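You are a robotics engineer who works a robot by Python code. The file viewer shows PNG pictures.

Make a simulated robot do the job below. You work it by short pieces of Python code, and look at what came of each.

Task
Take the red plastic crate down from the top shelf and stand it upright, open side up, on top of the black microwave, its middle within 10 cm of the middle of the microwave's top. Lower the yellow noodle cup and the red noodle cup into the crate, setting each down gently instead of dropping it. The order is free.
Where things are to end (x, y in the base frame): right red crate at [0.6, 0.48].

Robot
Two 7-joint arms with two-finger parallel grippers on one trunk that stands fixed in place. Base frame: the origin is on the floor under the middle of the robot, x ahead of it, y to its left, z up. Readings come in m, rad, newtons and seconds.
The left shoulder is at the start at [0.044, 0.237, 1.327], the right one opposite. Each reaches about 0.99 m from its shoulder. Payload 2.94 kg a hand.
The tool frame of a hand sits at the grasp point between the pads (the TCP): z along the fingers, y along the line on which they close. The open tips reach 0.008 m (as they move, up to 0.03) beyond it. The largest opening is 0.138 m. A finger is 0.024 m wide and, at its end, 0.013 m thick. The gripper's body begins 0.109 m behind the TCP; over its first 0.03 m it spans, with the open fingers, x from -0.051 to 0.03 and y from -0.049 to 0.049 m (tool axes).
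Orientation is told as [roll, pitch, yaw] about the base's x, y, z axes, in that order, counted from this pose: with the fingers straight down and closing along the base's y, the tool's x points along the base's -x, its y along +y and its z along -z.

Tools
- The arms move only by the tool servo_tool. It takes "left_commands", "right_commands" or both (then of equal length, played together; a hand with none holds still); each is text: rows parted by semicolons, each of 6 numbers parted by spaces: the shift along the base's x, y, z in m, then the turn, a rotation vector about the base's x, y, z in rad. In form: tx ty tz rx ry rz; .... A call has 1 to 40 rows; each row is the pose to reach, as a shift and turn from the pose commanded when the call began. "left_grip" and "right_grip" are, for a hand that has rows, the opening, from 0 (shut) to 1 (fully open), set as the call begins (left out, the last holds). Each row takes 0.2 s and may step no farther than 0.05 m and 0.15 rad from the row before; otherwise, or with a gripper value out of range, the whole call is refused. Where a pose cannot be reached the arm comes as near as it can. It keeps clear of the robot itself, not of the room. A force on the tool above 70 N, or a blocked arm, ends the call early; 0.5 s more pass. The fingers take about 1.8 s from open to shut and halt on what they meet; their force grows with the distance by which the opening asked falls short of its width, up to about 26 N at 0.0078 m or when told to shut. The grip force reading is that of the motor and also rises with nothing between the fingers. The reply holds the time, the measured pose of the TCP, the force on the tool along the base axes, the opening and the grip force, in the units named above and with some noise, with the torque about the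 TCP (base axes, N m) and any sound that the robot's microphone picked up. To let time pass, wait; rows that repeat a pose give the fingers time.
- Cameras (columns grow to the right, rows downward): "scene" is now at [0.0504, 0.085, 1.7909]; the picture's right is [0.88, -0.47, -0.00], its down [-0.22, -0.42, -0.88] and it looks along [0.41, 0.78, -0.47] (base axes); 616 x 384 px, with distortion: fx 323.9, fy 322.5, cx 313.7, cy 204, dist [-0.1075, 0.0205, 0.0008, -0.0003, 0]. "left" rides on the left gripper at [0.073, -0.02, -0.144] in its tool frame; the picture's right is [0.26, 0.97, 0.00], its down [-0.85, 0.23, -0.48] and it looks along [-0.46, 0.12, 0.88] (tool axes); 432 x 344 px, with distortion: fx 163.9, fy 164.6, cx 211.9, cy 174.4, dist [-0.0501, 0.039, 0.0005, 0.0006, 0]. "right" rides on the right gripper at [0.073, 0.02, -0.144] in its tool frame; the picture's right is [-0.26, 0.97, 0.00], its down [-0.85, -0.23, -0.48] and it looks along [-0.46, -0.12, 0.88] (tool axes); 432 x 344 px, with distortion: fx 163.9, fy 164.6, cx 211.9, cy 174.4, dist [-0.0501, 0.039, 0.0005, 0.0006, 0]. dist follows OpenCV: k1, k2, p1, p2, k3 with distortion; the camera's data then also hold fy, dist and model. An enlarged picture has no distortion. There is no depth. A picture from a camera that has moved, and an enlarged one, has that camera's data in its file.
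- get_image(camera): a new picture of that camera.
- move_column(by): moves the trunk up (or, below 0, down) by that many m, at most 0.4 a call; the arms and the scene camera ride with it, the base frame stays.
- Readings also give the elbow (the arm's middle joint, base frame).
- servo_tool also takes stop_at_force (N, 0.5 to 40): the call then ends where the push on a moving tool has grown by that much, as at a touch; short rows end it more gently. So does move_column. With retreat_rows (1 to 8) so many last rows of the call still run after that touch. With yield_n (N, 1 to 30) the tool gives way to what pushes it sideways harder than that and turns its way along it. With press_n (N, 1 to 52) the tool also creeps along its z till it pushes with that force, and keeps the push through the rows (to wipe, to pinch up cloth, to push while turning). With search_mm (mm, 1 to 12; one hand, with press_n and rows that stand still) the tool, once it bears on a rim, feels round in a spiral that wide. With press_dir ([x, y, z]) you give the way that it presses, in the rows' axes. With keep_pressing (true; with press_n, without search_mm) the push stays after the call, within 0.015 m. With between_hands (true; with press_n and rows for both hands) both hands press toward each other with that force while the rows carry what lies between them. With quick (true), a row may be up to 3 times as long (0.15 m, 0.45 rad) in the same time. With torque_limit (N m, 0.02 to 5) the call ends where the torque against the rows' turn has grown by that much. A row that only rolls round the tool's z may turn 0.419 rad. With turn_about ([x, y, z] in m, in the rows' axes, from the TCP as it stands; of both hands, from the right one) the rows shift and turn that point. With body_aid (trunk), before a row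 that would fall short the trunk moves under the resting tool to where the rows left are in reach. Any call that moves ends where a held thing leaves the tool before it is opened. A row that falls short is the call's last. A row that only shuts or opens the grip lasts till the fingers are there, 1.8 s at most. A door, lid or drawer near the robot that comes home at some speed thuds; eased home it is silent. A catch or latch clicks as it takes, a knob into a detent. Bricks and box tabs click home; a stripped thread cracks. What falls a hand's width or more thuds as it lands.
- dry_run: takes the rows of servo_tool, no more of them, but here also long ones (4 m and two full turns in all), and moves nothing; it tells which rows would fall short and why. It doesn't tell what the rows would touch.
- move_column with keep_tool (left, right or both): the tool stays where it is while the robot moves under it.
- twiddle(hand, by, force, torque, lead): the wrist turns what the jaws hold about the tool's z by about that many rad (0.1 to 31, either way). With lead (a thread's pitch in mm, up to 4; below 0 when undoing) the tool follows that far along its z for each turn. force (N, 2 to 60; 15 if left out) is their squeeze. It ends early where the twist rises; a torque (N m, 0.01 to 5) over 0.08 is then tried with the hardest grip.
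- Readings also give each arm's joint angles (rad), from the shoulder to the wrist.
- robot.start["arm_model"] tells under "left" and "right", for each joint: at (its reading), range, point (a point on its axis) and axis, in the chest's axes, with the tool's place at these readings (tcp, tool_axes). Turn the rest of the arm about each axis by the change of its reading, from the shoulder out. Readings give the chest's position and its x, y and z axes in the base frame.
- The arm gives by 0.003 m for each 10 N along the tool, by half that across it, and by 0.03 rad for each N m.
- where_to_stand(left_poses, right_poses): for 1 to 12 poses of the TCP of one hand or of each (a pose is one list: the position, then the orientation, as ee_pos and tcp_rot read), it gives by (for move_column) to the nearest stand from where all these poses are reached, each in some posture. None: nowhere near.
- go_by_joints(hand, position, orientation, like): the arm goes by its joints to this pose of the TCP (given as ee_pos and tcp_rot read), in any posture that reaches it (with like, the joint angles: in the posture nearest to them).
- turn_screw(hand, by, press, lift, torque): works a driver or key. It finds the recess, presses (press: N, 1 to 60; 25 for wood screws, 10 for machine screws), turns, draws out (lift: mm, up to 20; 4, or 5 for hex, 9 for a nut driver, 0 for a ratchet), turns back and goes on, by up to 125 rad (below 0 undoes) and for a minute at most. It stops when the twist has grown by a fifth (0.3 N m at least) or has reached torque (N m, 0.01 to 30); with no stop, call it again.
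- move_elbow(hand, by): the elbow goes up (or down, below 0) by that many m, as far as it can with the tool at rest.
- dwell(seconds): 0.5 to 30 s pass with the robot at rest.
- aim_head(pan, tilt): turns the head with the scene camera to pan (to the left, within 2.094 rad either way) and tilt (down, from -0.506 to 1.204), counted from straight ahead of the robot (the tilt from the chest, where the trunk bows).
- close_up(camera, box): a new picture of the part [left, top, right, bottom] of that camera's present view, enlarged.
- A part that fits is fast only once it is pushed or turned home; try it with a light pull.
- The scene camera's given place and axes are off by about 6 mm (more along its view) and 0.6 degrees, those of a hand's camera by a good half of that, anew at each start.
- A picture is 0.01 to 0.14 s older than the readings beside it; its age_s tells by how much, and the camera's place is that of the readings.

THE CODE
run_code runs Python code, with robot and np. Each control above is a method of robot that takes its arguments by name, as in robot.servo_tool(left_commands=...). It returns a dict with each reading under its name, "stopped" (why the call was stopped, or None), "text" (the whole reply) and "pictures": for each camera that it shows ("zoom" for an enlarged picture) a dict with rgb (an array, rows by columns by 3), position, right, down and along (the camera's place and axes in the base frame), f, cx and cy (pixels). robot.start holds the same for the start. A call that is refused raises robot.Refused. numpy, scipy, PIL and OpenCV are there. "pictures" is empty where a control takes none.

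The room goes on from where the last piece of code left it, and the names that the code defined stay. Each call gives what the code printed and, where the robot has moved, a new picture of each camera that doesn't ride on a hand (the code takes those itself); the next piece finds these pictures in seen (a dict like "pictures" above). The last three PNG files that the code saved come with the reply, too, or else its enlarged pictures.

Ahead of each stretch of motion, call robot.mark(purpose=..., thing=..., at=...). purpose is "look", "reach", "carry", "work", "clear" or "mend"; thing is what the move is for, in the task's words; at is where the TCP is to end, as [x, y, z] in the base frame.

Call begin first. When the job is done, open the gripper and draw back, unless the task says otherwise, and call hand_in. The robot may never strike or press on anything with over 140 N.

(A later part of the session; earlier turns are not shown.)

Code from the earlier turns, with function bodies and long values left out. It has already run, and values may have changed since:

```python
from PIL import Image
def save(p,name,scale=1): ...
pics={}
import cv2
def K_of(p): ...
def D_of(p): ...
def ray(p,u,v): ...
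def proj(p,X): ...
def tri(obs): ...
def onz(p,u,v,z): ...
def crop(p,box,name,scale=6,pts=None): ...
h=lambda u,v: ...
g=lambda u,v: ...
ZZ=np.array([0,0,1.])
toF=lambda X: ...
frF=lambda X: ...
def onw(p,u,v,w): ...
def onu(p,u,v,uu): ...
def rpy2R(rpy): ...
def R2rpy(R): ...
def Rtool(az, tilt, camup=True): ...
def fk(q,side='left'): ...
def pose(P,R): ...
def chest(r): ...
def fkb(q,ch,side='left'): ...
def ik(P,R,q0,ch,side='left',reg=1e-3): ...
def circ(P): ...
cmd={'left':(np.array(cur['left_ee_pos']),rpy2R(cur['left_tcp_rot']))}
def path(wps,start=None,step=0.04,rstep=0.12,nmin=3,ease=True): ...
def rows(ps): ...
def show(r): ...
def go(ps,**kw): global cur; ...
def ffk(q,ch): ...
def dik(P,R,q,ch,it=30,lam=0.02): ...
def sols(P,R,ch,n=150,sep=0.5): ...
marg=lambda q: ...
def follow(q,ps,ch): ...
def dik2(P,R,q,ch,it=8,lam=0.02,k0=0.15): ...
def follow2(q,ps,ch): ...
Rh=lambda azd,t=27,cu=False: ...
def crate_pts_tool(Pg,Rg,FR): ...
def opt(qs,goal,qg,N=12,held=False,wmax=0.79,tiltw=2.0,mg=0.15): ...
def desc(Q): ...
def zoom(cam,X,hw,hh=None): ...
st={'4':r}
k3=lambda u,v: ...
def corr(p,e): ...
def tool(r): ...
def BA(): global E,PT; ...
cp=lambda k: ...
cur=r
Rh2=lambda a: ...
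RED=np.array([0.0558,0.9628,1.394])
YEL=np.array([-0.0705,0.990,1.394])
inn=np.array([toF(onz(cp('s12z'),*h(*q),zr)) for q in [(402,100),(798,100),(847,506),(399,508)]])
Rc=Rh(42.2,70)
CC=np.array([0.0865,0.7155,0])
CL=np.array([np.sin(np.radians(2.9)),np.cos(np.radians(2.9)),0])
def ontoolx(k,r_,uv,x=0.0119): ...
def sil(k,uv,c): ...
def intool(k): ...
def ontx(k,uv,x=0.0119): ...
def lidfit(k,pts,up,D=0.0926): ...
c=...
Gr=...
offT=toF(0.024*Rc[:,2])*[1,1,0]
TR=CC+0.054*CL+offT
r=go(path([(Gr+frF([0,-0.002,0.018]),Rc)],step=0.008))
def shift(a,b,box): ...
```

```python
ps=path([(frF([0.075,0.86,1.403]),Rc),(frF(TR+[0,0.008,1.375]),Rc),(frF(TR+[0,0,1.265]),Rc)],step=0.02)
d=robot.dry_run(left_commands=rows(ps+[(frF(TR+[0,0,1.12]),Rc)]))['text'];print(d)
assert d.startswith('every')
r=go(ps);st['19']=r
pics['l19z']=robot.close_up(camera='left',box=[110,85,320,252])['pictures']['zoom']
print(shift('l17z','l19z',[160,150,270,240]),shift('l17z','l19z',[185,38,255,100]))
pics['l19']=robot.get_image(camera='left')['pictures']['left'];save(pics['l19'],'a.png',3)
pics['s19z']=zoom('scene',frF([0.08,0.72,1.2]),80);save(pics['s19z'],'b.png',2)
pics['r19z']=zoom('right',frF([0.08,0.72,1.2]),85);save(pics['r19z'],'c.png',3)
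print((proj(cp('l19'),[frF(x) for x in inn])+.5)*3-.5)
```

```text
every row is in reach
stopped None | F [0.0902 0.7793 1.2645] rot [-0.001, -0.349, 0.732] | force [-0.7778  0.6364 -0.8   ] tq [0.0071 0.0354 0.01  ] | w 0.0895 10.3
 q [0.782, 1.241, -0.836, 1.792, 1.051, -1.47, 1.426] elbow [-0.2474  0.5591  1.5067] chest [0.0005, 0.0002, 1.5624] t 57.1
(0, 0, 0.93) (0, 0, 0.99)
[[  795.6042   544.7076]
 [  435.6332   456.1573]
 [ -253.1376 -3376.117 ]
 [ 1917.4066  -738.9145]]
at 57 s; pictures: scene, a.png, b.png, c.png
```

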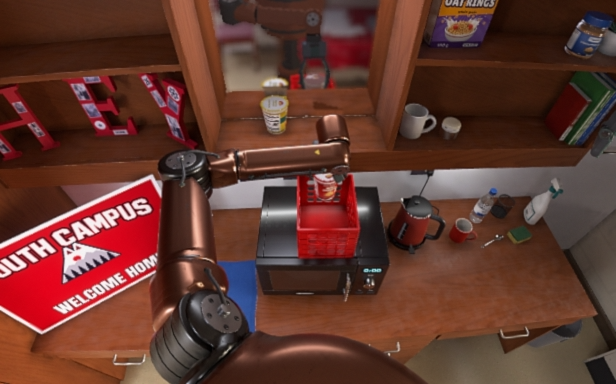

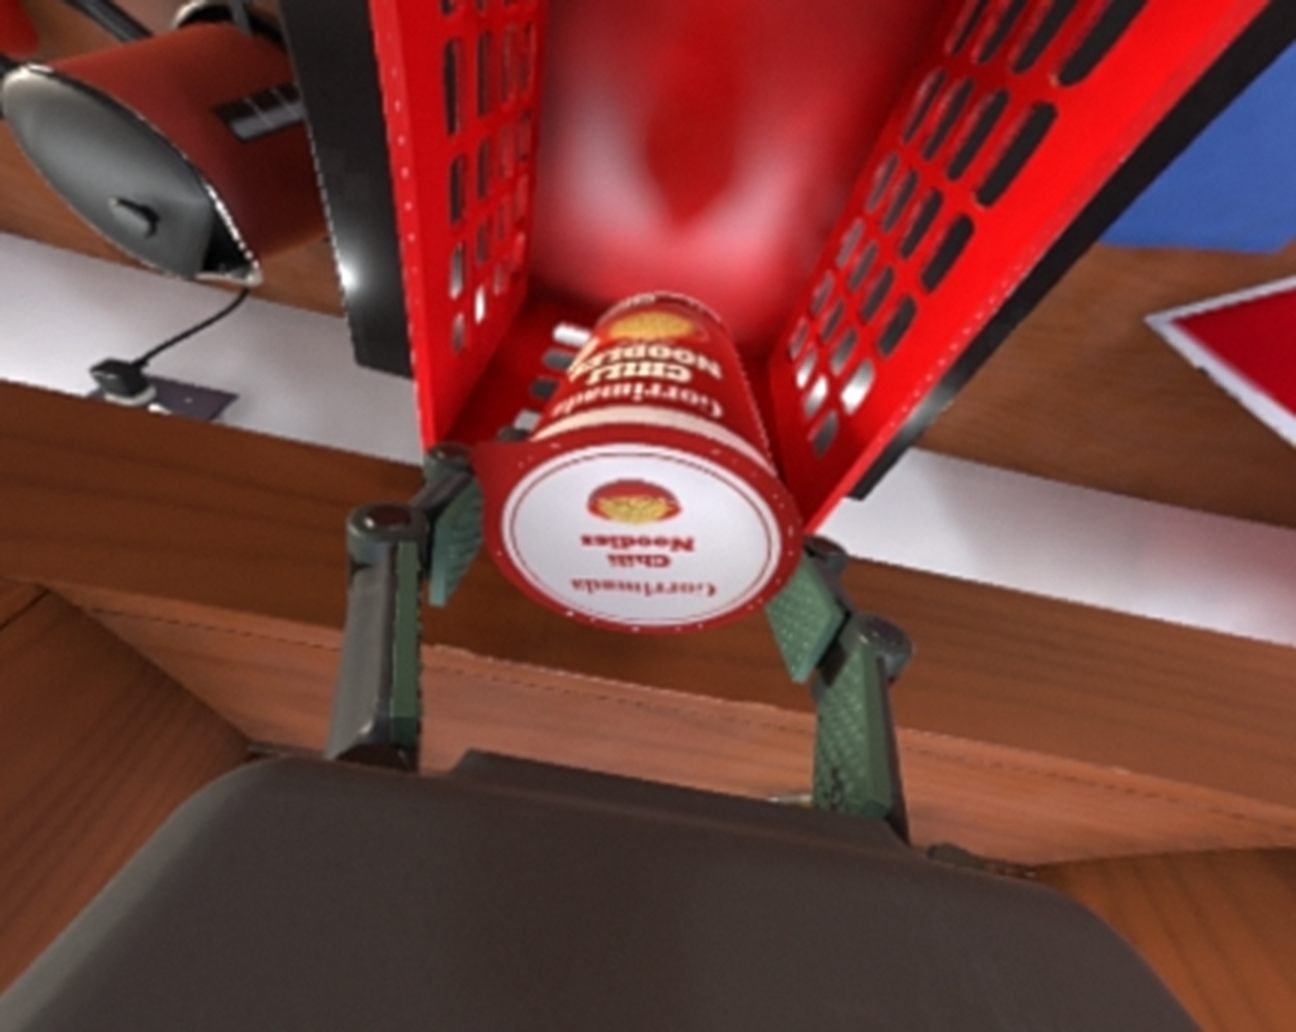

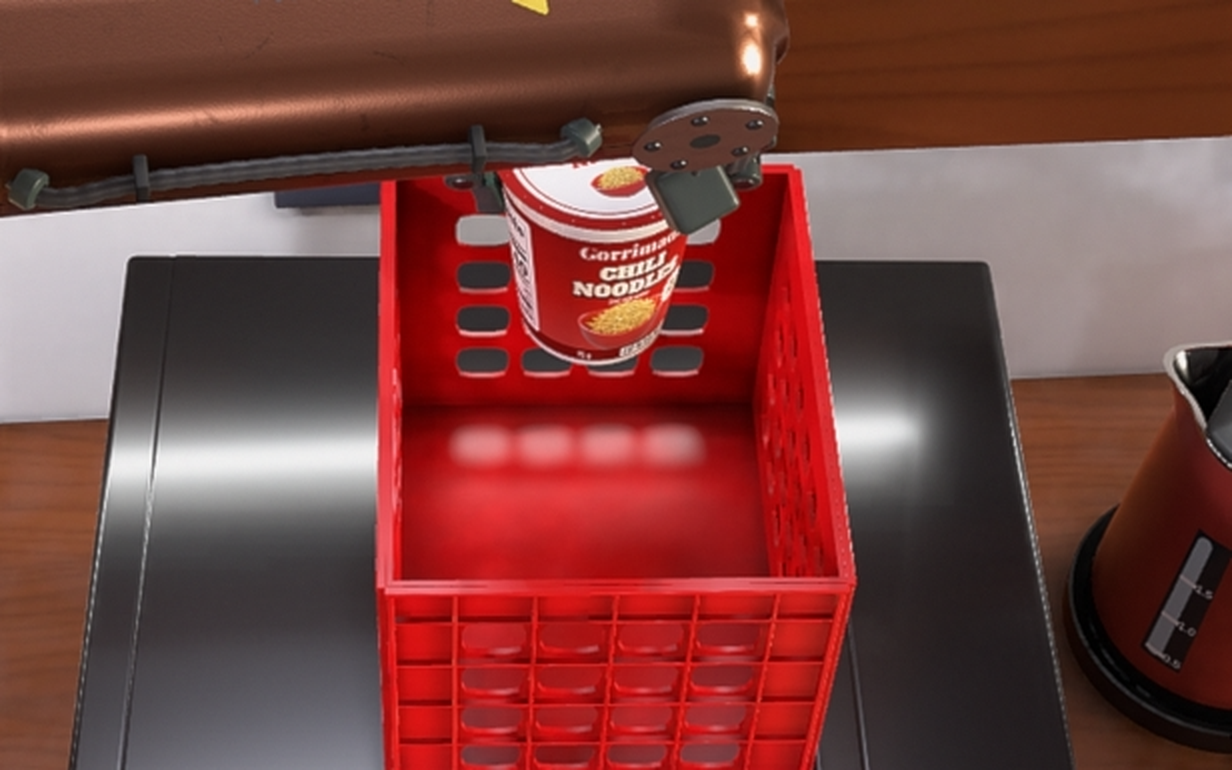

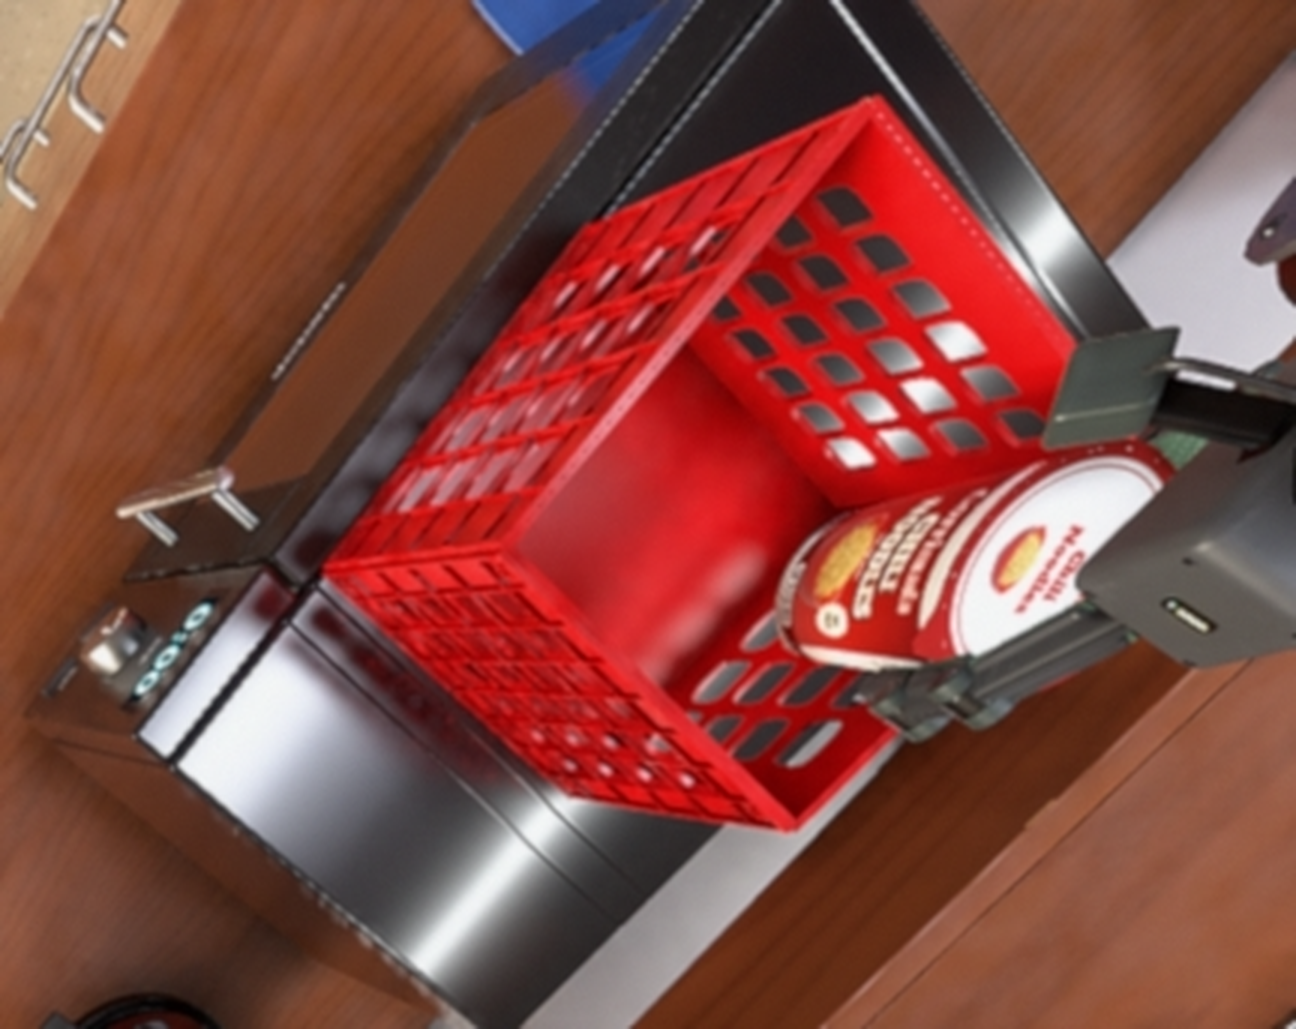

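```python
TR2=TR+[-0.0005,-0.0015,0]
r=go(path([(frF(TR2+[0,0,1.142]),Rc)],step=0.018))
r=go(path([(frF(TR2+[0,0,1.120]),Rc)],step=0.0015,ease=False),stop_at_force=3.0);st['20']=r
pics['l20z']=robot.close_up(camera='left',box=[110,85,320,252])['pictures']['zoom']
print(shift('l17z','l20z',[160,150,270,240]),shift('l17z','l20z',[185,38,255,100]))
pics['l20']=robot.get_image(camera='left')['pictures']['left'];save(pics['l20'],'a.png',3)
pics['r20z']=zoom('right',frF([0.08,0.72,1.2]),85);save(pics['r20z'],'c.png',3)
```

```text
stopped None | F [0.089  0.7771 1.1419] rot [-0.001, -0.349, 0.732] | force [-0.3536 -0.0707 -1.1   ] tq [-0.0283 -0.0141 -0.03  ] | w 0.0895 10.5
 q [0.667, 1.121, -0.934, 1.663, 0.883, -1.288, 1.45] elbow [-0.2393  0.5456  1.4464] chest [0.0006, 0.0001, 1.5618] t 59.5
stopped stopped in row 13 (left hand): the force on the tool changed by as much as was asked; the commanded pose now lies on the row's line, as far along as the tool got | F [0.0885 0.7768 1.1273] rot [0.0, -0.346, 0.734] | force [ 0.0707  0.2121 -0.8   ] tq [ 0.0354 -0.0212  0.02  ] | w 0.0895 10.8
 q [0.656, 1.101, -0.939, 1.637, 0.866, -1.269, 1.447] elbow [-0.235   0.5419  1.4394] chest [0.0008, 0.0003, 1.5618] t 62.6
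(0, 0, 0.98) (0, 0, 0.98)
at 63 s; pictures: scene, a.png, c.png
```

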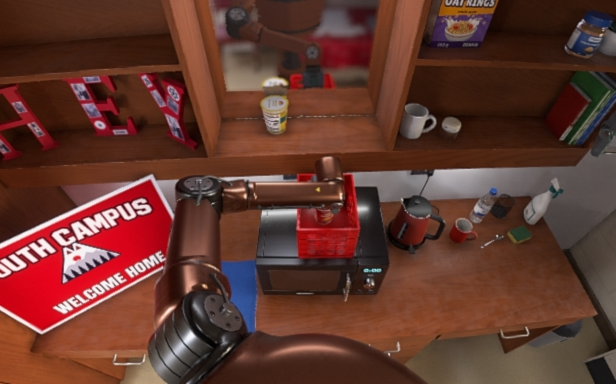

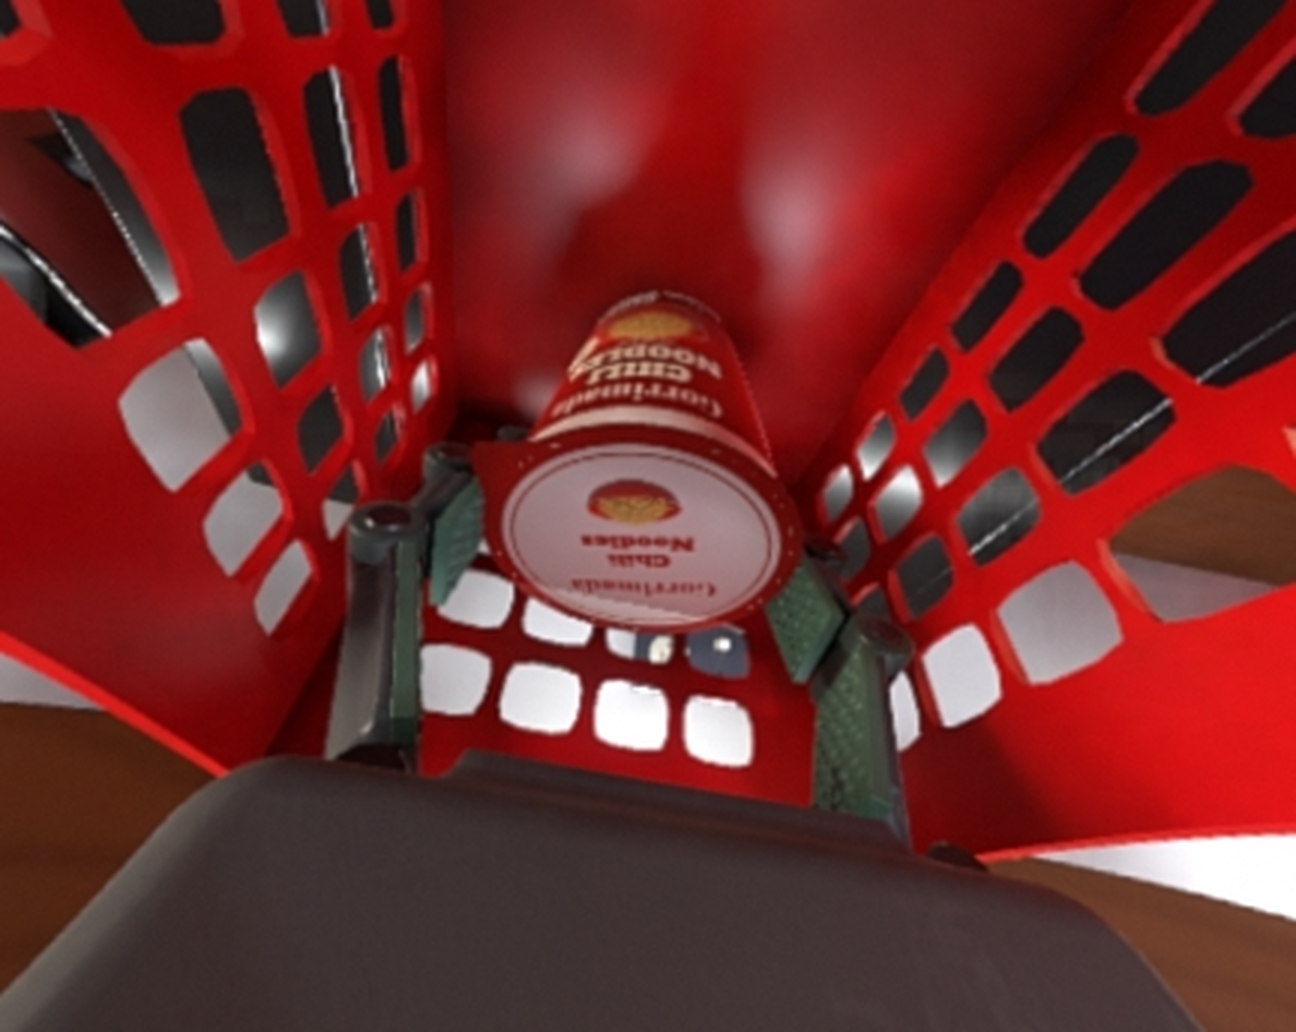

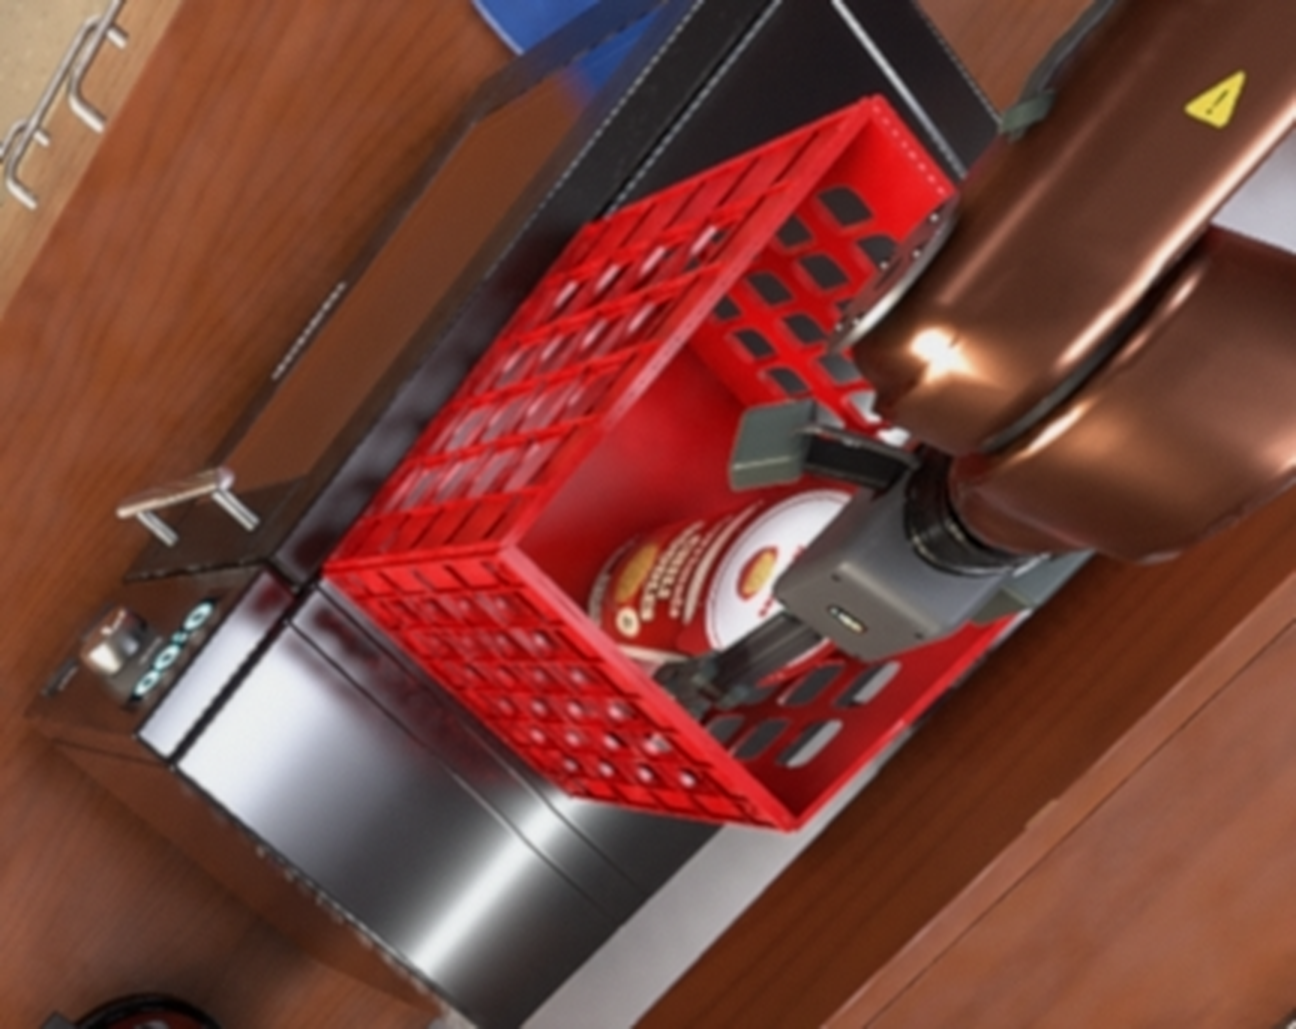

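```python
Pn=cmd['left'][0];cmd['left']=(Pn,Rc)
r=go([(Pn-[0,0,0.001],Rc)]);Pn=cmd['left'][0]
robot.mark(purpose='clear',thing='red noodle cup',at=list(map(float,Pn+[0,0,0.13])))
r=go([(Pn,Rc)],left_grip=0.108/0.138)
pics['l21']=robot.get_image(camera='left')['pictures']['left']
cmd['left']=(tool(r)[0],Rc);Pn=cmd['left'][0]
Gy=frF([-0.069,0.9875,1.3955])+0.024*Rc[:,2]
preY=(Gy+frF([-0.002,-0.05,0.045]),Rc)
ps=path([(Pn+frF([0,-0.002,0.125]),Rc),(frF([0.04,0.80,1.36]),Rc),(frF([-0.06,0.875,1.425]),Rc),preY],step=0.03)
TY=CC-0.049*CL+offT
d=robot.dry_run(left_commands=rows(ps+[(Gy,Rc),(Gy+[0,0,0.018],Rc),(frF([0,0.83,1.40]),Rc),(frF(TY+[0,0,1.33]),Rc),(frF(TY+[0,0,1.12]),Rc)]))['text'];print(d,len(ps))
assert d.startswith('every')
robot.mark(purpose='reach',thing='yellow noodle cup',at=list(map(float,Gy)))
r=go(ps);st['22']=r
pics['l22z']=robot.close_up(camera='left',box=[110,85,320,252])['pictures']['zoom'];save(pics['l22z'],'a.png',3)
pics['s22z']=zoom('scene',frF([0.08,0.72,1.15]),80);save(pics['s22z'],'b.png',2)
```

```text
stopped None | F [0.0885 0.7763 1.1273] rot [0.0, -0.35, 0.733] | force [-0.0707 -0.0707  0.5   ] tq [0.0212 0.0071 0.02  ] | w 0.0895 10.6
 q [0.654, 1.101, -0.939, 1.639, 0.864, -1.269, 1.449] elbow [-0.235   0.5419  1.4394] chest [0.0005, 0.0001, 1.5618] t 63.0
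stopped None | F [0.0886 0.7779 1.125 ] rot [0.0, -0.35, 0.733] | force [-0.3536  0.2121 -0.2   ] tq [ 0.0212  0.0071 -0.01  ] | w 0.1077 0.1
 q [0.654, 1.098, -0.941, 1.634, 0.862, -1.267, 1.447] elbow [-0.2336  0.5456  1.4378] chest [0.0004, -0.0, 1.5618] t 63.8
every row is in reach 18
stopped None | F [-0.0688  0.9446  1.4196] rot [0.0, -0.348, 0.735] | force [ 0.2828 -0.7071  0.6   ] tq [0.0141 0.0141 0.    ] | w 0.1077 0.1
 q [0.972, 1.379, -0.707, 1.222, 1.265, -1.513, 0.763] elbow [-0.2595  0.5614  1.5803] chest [0.0013, 0.0003, 1.5633] t 68.0
at 68 s; pictures: scene, a.png, b.png
```

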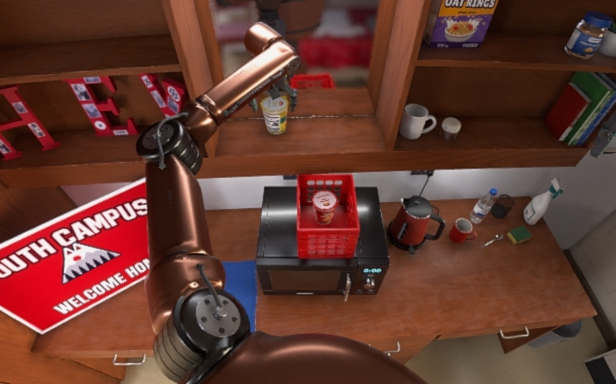

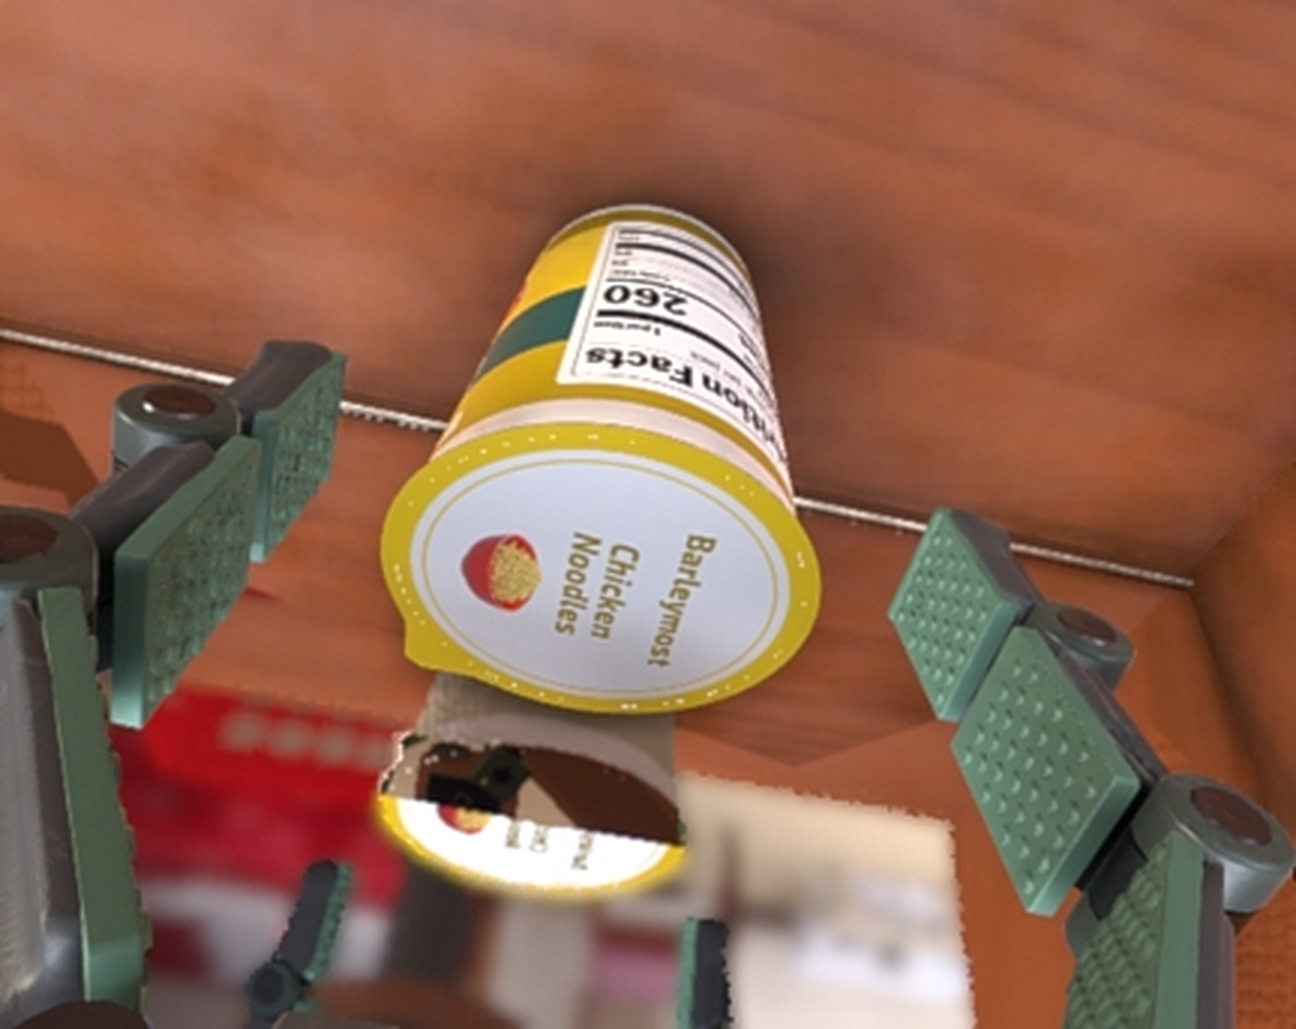

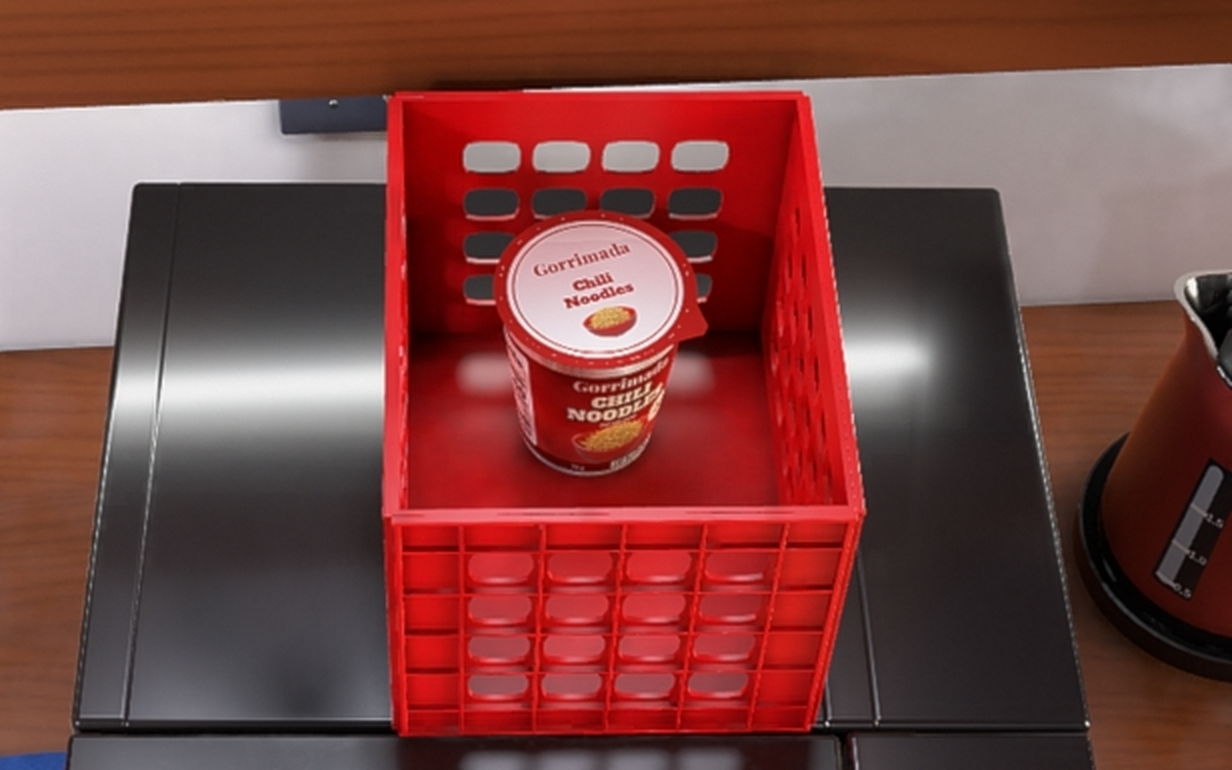

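```python
print('red in crate',circ([toF(onz(cp('s22z'),*h(*q),1.150)) for q in [(495,288),(525,231),(592,210),(665,231),(697,290),(665,347),(597,368),(525,345)]]))
c=lidfit('l22z',[k3(*q) for q in [(380,545),(420,470),(500,430),(590,421),(700,445),(790,510),(821,590),(770,678),(630,716),(520,698)]],Rc.T@ZZ)
Pm,Rm=tool(cur);print(c,toF(Pm+Rm@c))
Gy=0.5*(Gy+(Pm+Rm@c+0.024*Rc[:,2]));cmd['left']=(Pm,Rc);print(toF(Gy))
r=go(path([(Gy,Rc)],step=0.016))
pics['l23z']=robot.close_up(camera='left',box=[110,85,320,252])['pictures']['zoom']
r=go([(Gy,Rc)],left_grip=0.085/0.138);st['24']=r
pics['l24z']=robot.close_up(camera='left',box=[110,85,320,252])['pictures']['zoom'];save(pics['l24z'],'a.png',3)
pics['s24z']=zoom('scene',frF(YEL),55);save(pics['s24z'],'b.png',2)
```

```text
red in crate (array([0.087 , 0.7674]), np.float64(0.092), array([-0.0003, -0.0003, -0.0002,  0.0008, -0.0002, -0.0006,  0.0001,
        0.0006]))
[-0.032   0.0006  0.0341] [-0.0673  0.9863  1.3985]
[-0.0677  0.9951  1.3744]
stopped None | F [-0.069   0.9946  1.3743] rot [0.0, -0.348, 0.735] | force [0.5657 1.1314 0.7   ] tq [-0.0212  0.0071 -0.02  ] | w 0.1077 0.1
 q [1.068, 1.208, -0.77, 0.857, 1.196, -1.412, 0.574] elbow [-0.1957  0.574   1.5627] chest [0.0012, 0.0003, 1.5633] t 70.0
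stopped None | F [-0.0692  0.9946  1.3746] rot [0.0, -0.348, 0.735] | force [ 0.495  -0.7778  1.    ] tq [-0.0354 -0.0071 -0.02  ] | w 0.0894 9.4
 q [1.068, 1.206, -0.77, 0.855, 1.196, -1.414, 0.572] elbow [-0.1957  0.574   1.5627] chest [0.0011, 0.0001, 1.5633] t 71.0
at 71 s; pictures: scene, a.png, b.png
```

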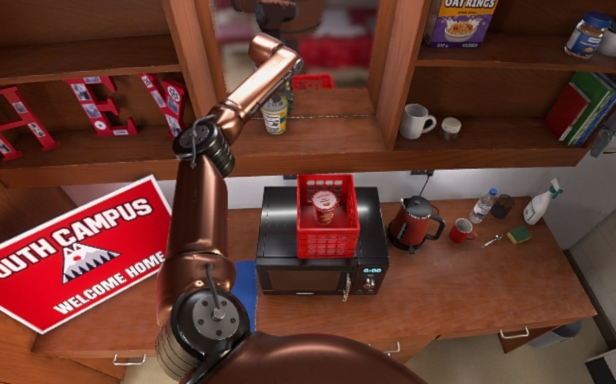

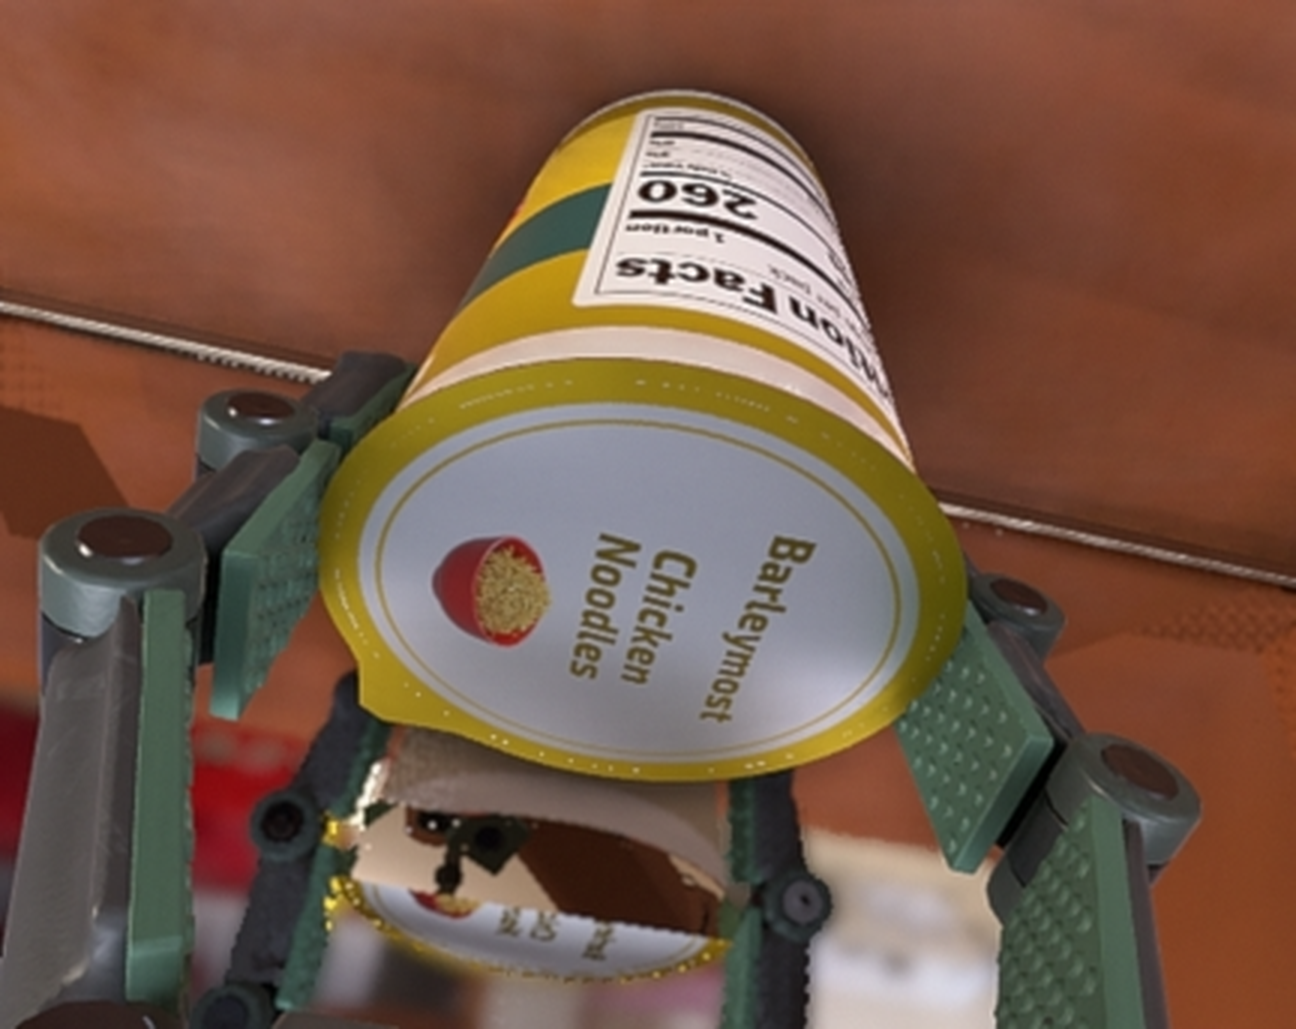

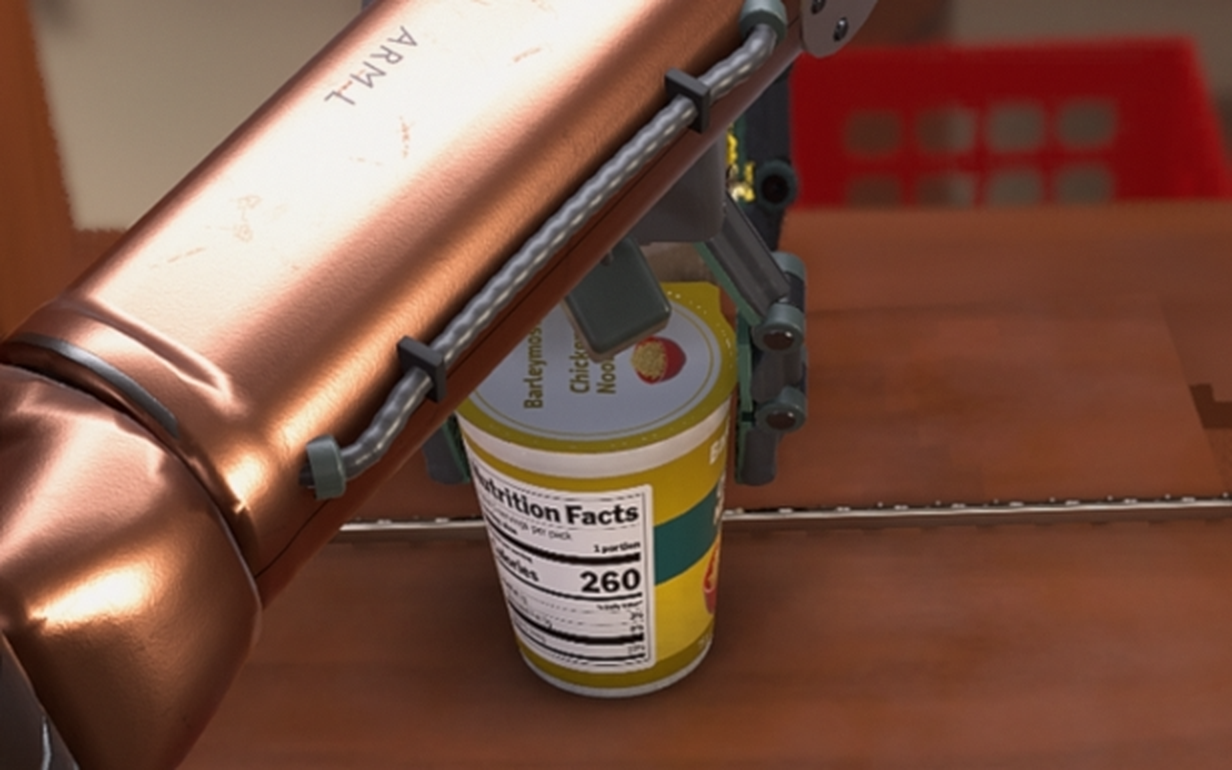

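```python
cY=lidfit('l24z',[k3(*q) for q in [(320,545),(345,455),(440,385),(600,356),(780,388),(915,470),(967,590),(930,685),(830,755),(670,784),(520,757)]],Rc.T@ZZ);print(cY)
TY=CC-0.051*CL-toF(Rc@cY)*[0,1,0];print(TY)
robot.mark(purpose='carry',thing='yellow noodle cup',at=list(map(float,frF(TY+[0,0,1.128]))))
r=go(path([(Gy+frF([0,-0.004,0.018]),Rc)],step=0.008));st['25']=r
pics['l25z']=robot.close_up(camera='left',box=[110,85,320,252])['pictures']['zoom']
pics['s25z']=zoom('scene',frF(YEL),55);save(pics['s25z'],'b.png',2)
Image.fromarray(np.hstack([pics[k]['rgb'] for k in('l24z','l25z')])).resize((1728,686),Image.LANCZOS).save('a.png')
print(shift('l24z','l25z',[140,165,280,245]),shift('l24z','l25z',[200,38,265,100]))
```

```text
[-0.0016  0.0001 -0.0231]
[0.0839 0.671  0.    ]
stopped None | F [-0.069   0.9912  1.3908] rot [0.0, -0.348, 0.735] | force [ 0.2121  0.0707 -1.1   ] tq [-0.0141 -0.0141  0.02  ] | w 0.0894 8.0
 q [1.082, 1.225, -0.759, 0.883, 1.196, -1.447, 0.581] elbow [-0.1979  0.5707  1.5733] chest [0.0015, 0.0005, 1.5633] t 72.7
(0, 0, 0.99) (0, 0, 0.99)
at 73 s; pictures: scene, b.png, a.png
```

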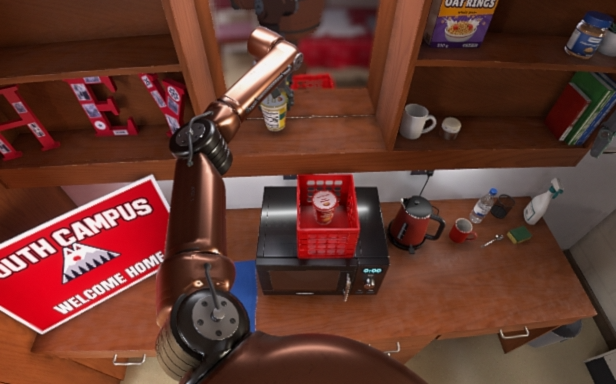

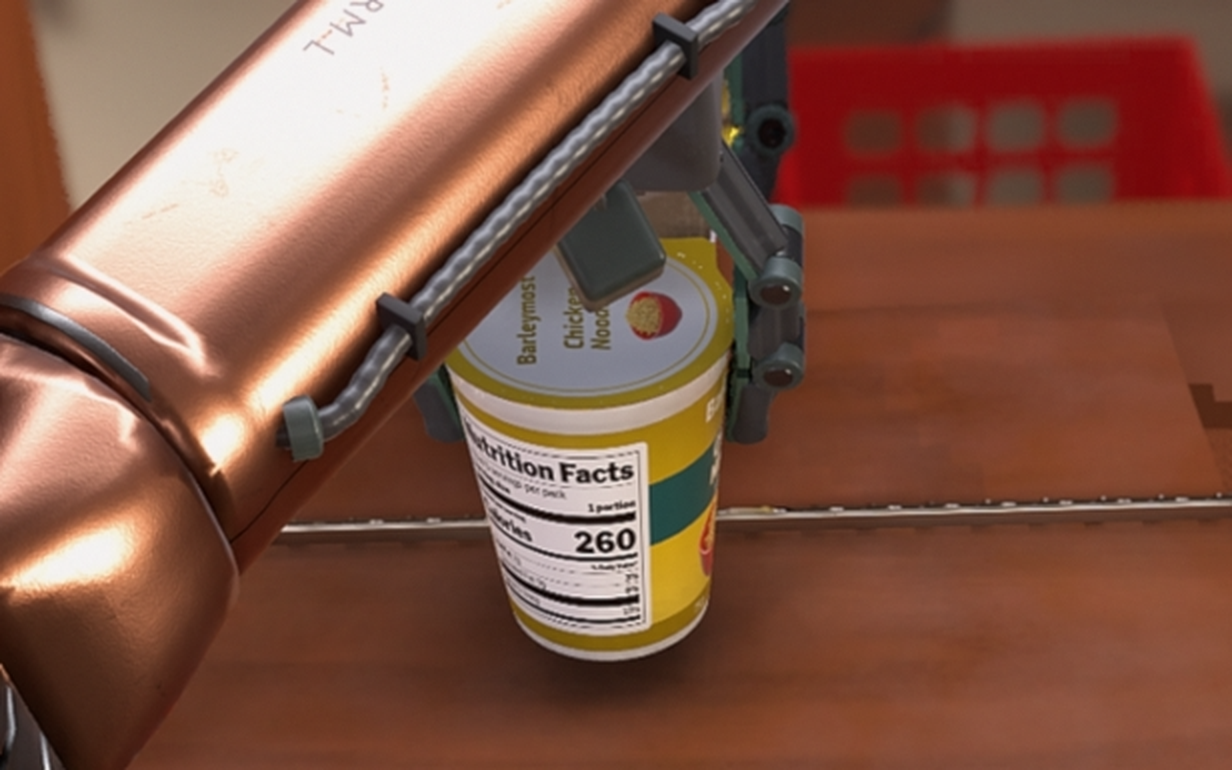

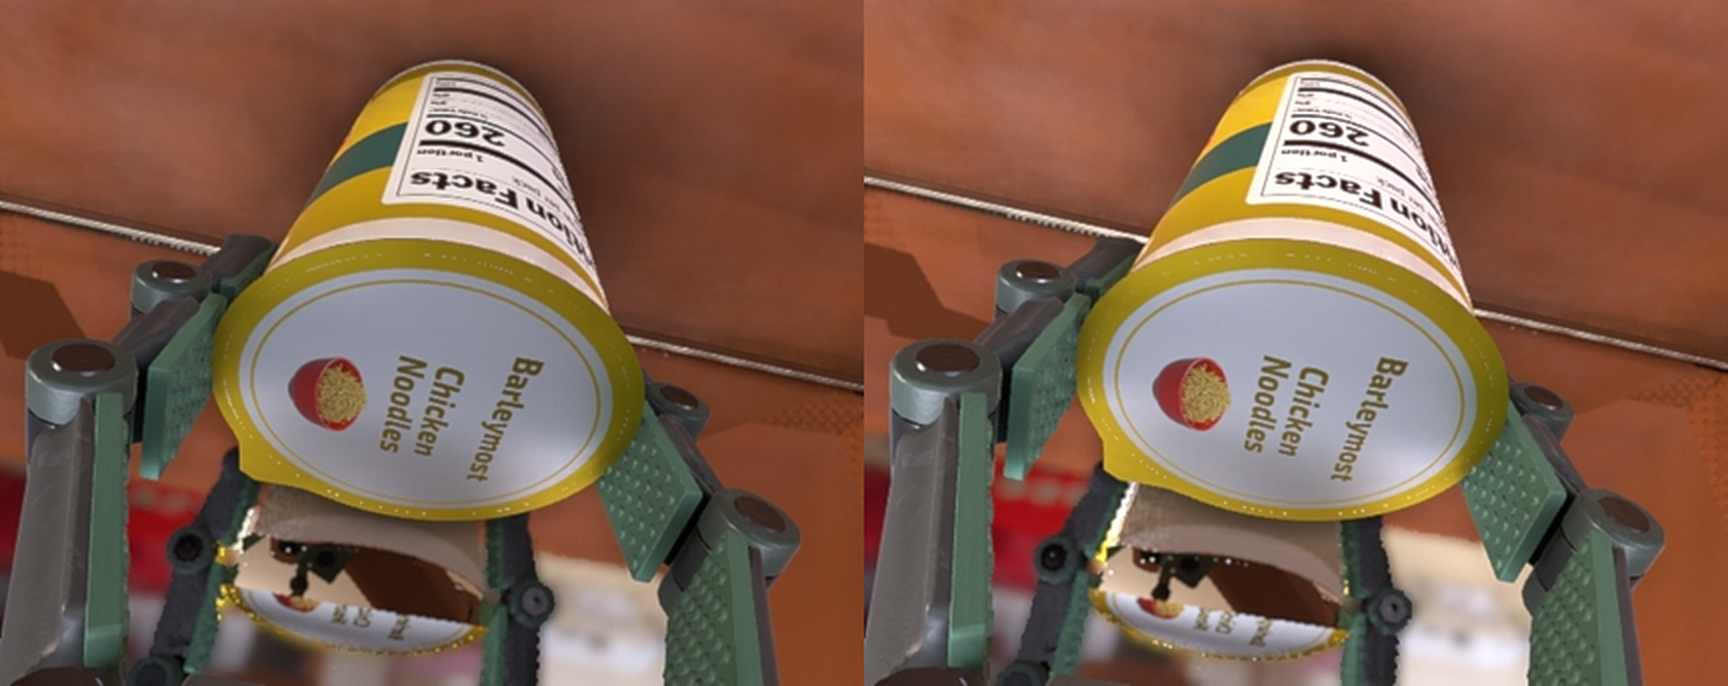

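```python
ps=path([(frF([-0.015,0.86,1.402]),Rc),(frF([0.065,0.71,1.37]),Rc),(frF(TY+[0,0.003,1.315]),Rc),(frF(TY+[0,0,1.265]),Rc)],step=0.021)
d=robot.dry_run(left_commands=rows(ps+[(frF(TY+[0,0,1.12]),Rc)]))['text'];print(d)
assert d.startswith('every')
r=go(ps);st['26']=r
pics['l26z']=robot.close_up(camera='left',box=[110,85,320,252])['pictures']['zoom']
print(shift('l24z','l26z',[140,165,280,245]),shift('l24z','l26z',[200,38,265,100]))
pics['l26']=robot.get_image(camera='left')['pictures']['left'];save(pics['l26'],'a.png',3)
pics['s26z']=zoom('scene',frF([0.08,0.72,1.2]),80);save(pics['s26z'],'b.png',2)
pics['r26z']=zoom('right',frF([0.08,0.68,1.2]),85);save(pics['r26z'],'c.png',3)
```

```text
every row is in reach
stopped None | F [0.0832 0.6703 1.2645] rot [-0.001, -0.349, 0.733] | force [-0.7071 -0.2828 -0.4   ] tq [ 0.0495 -0.0071 -0.02  ] | w 0.0894 9.0
 q [0.682, 1.3, -0.81, 2.152, 1.014, -1.569, 1.689] elbow [-0.2782  0.546   1.5059] chest [0.0002, -0.0004, 1.561] t 77.9
(0, 0, 0.82) (0, 0, 0.93)
at 78 s; pictures: scene, a.png, b.png, c.png
```

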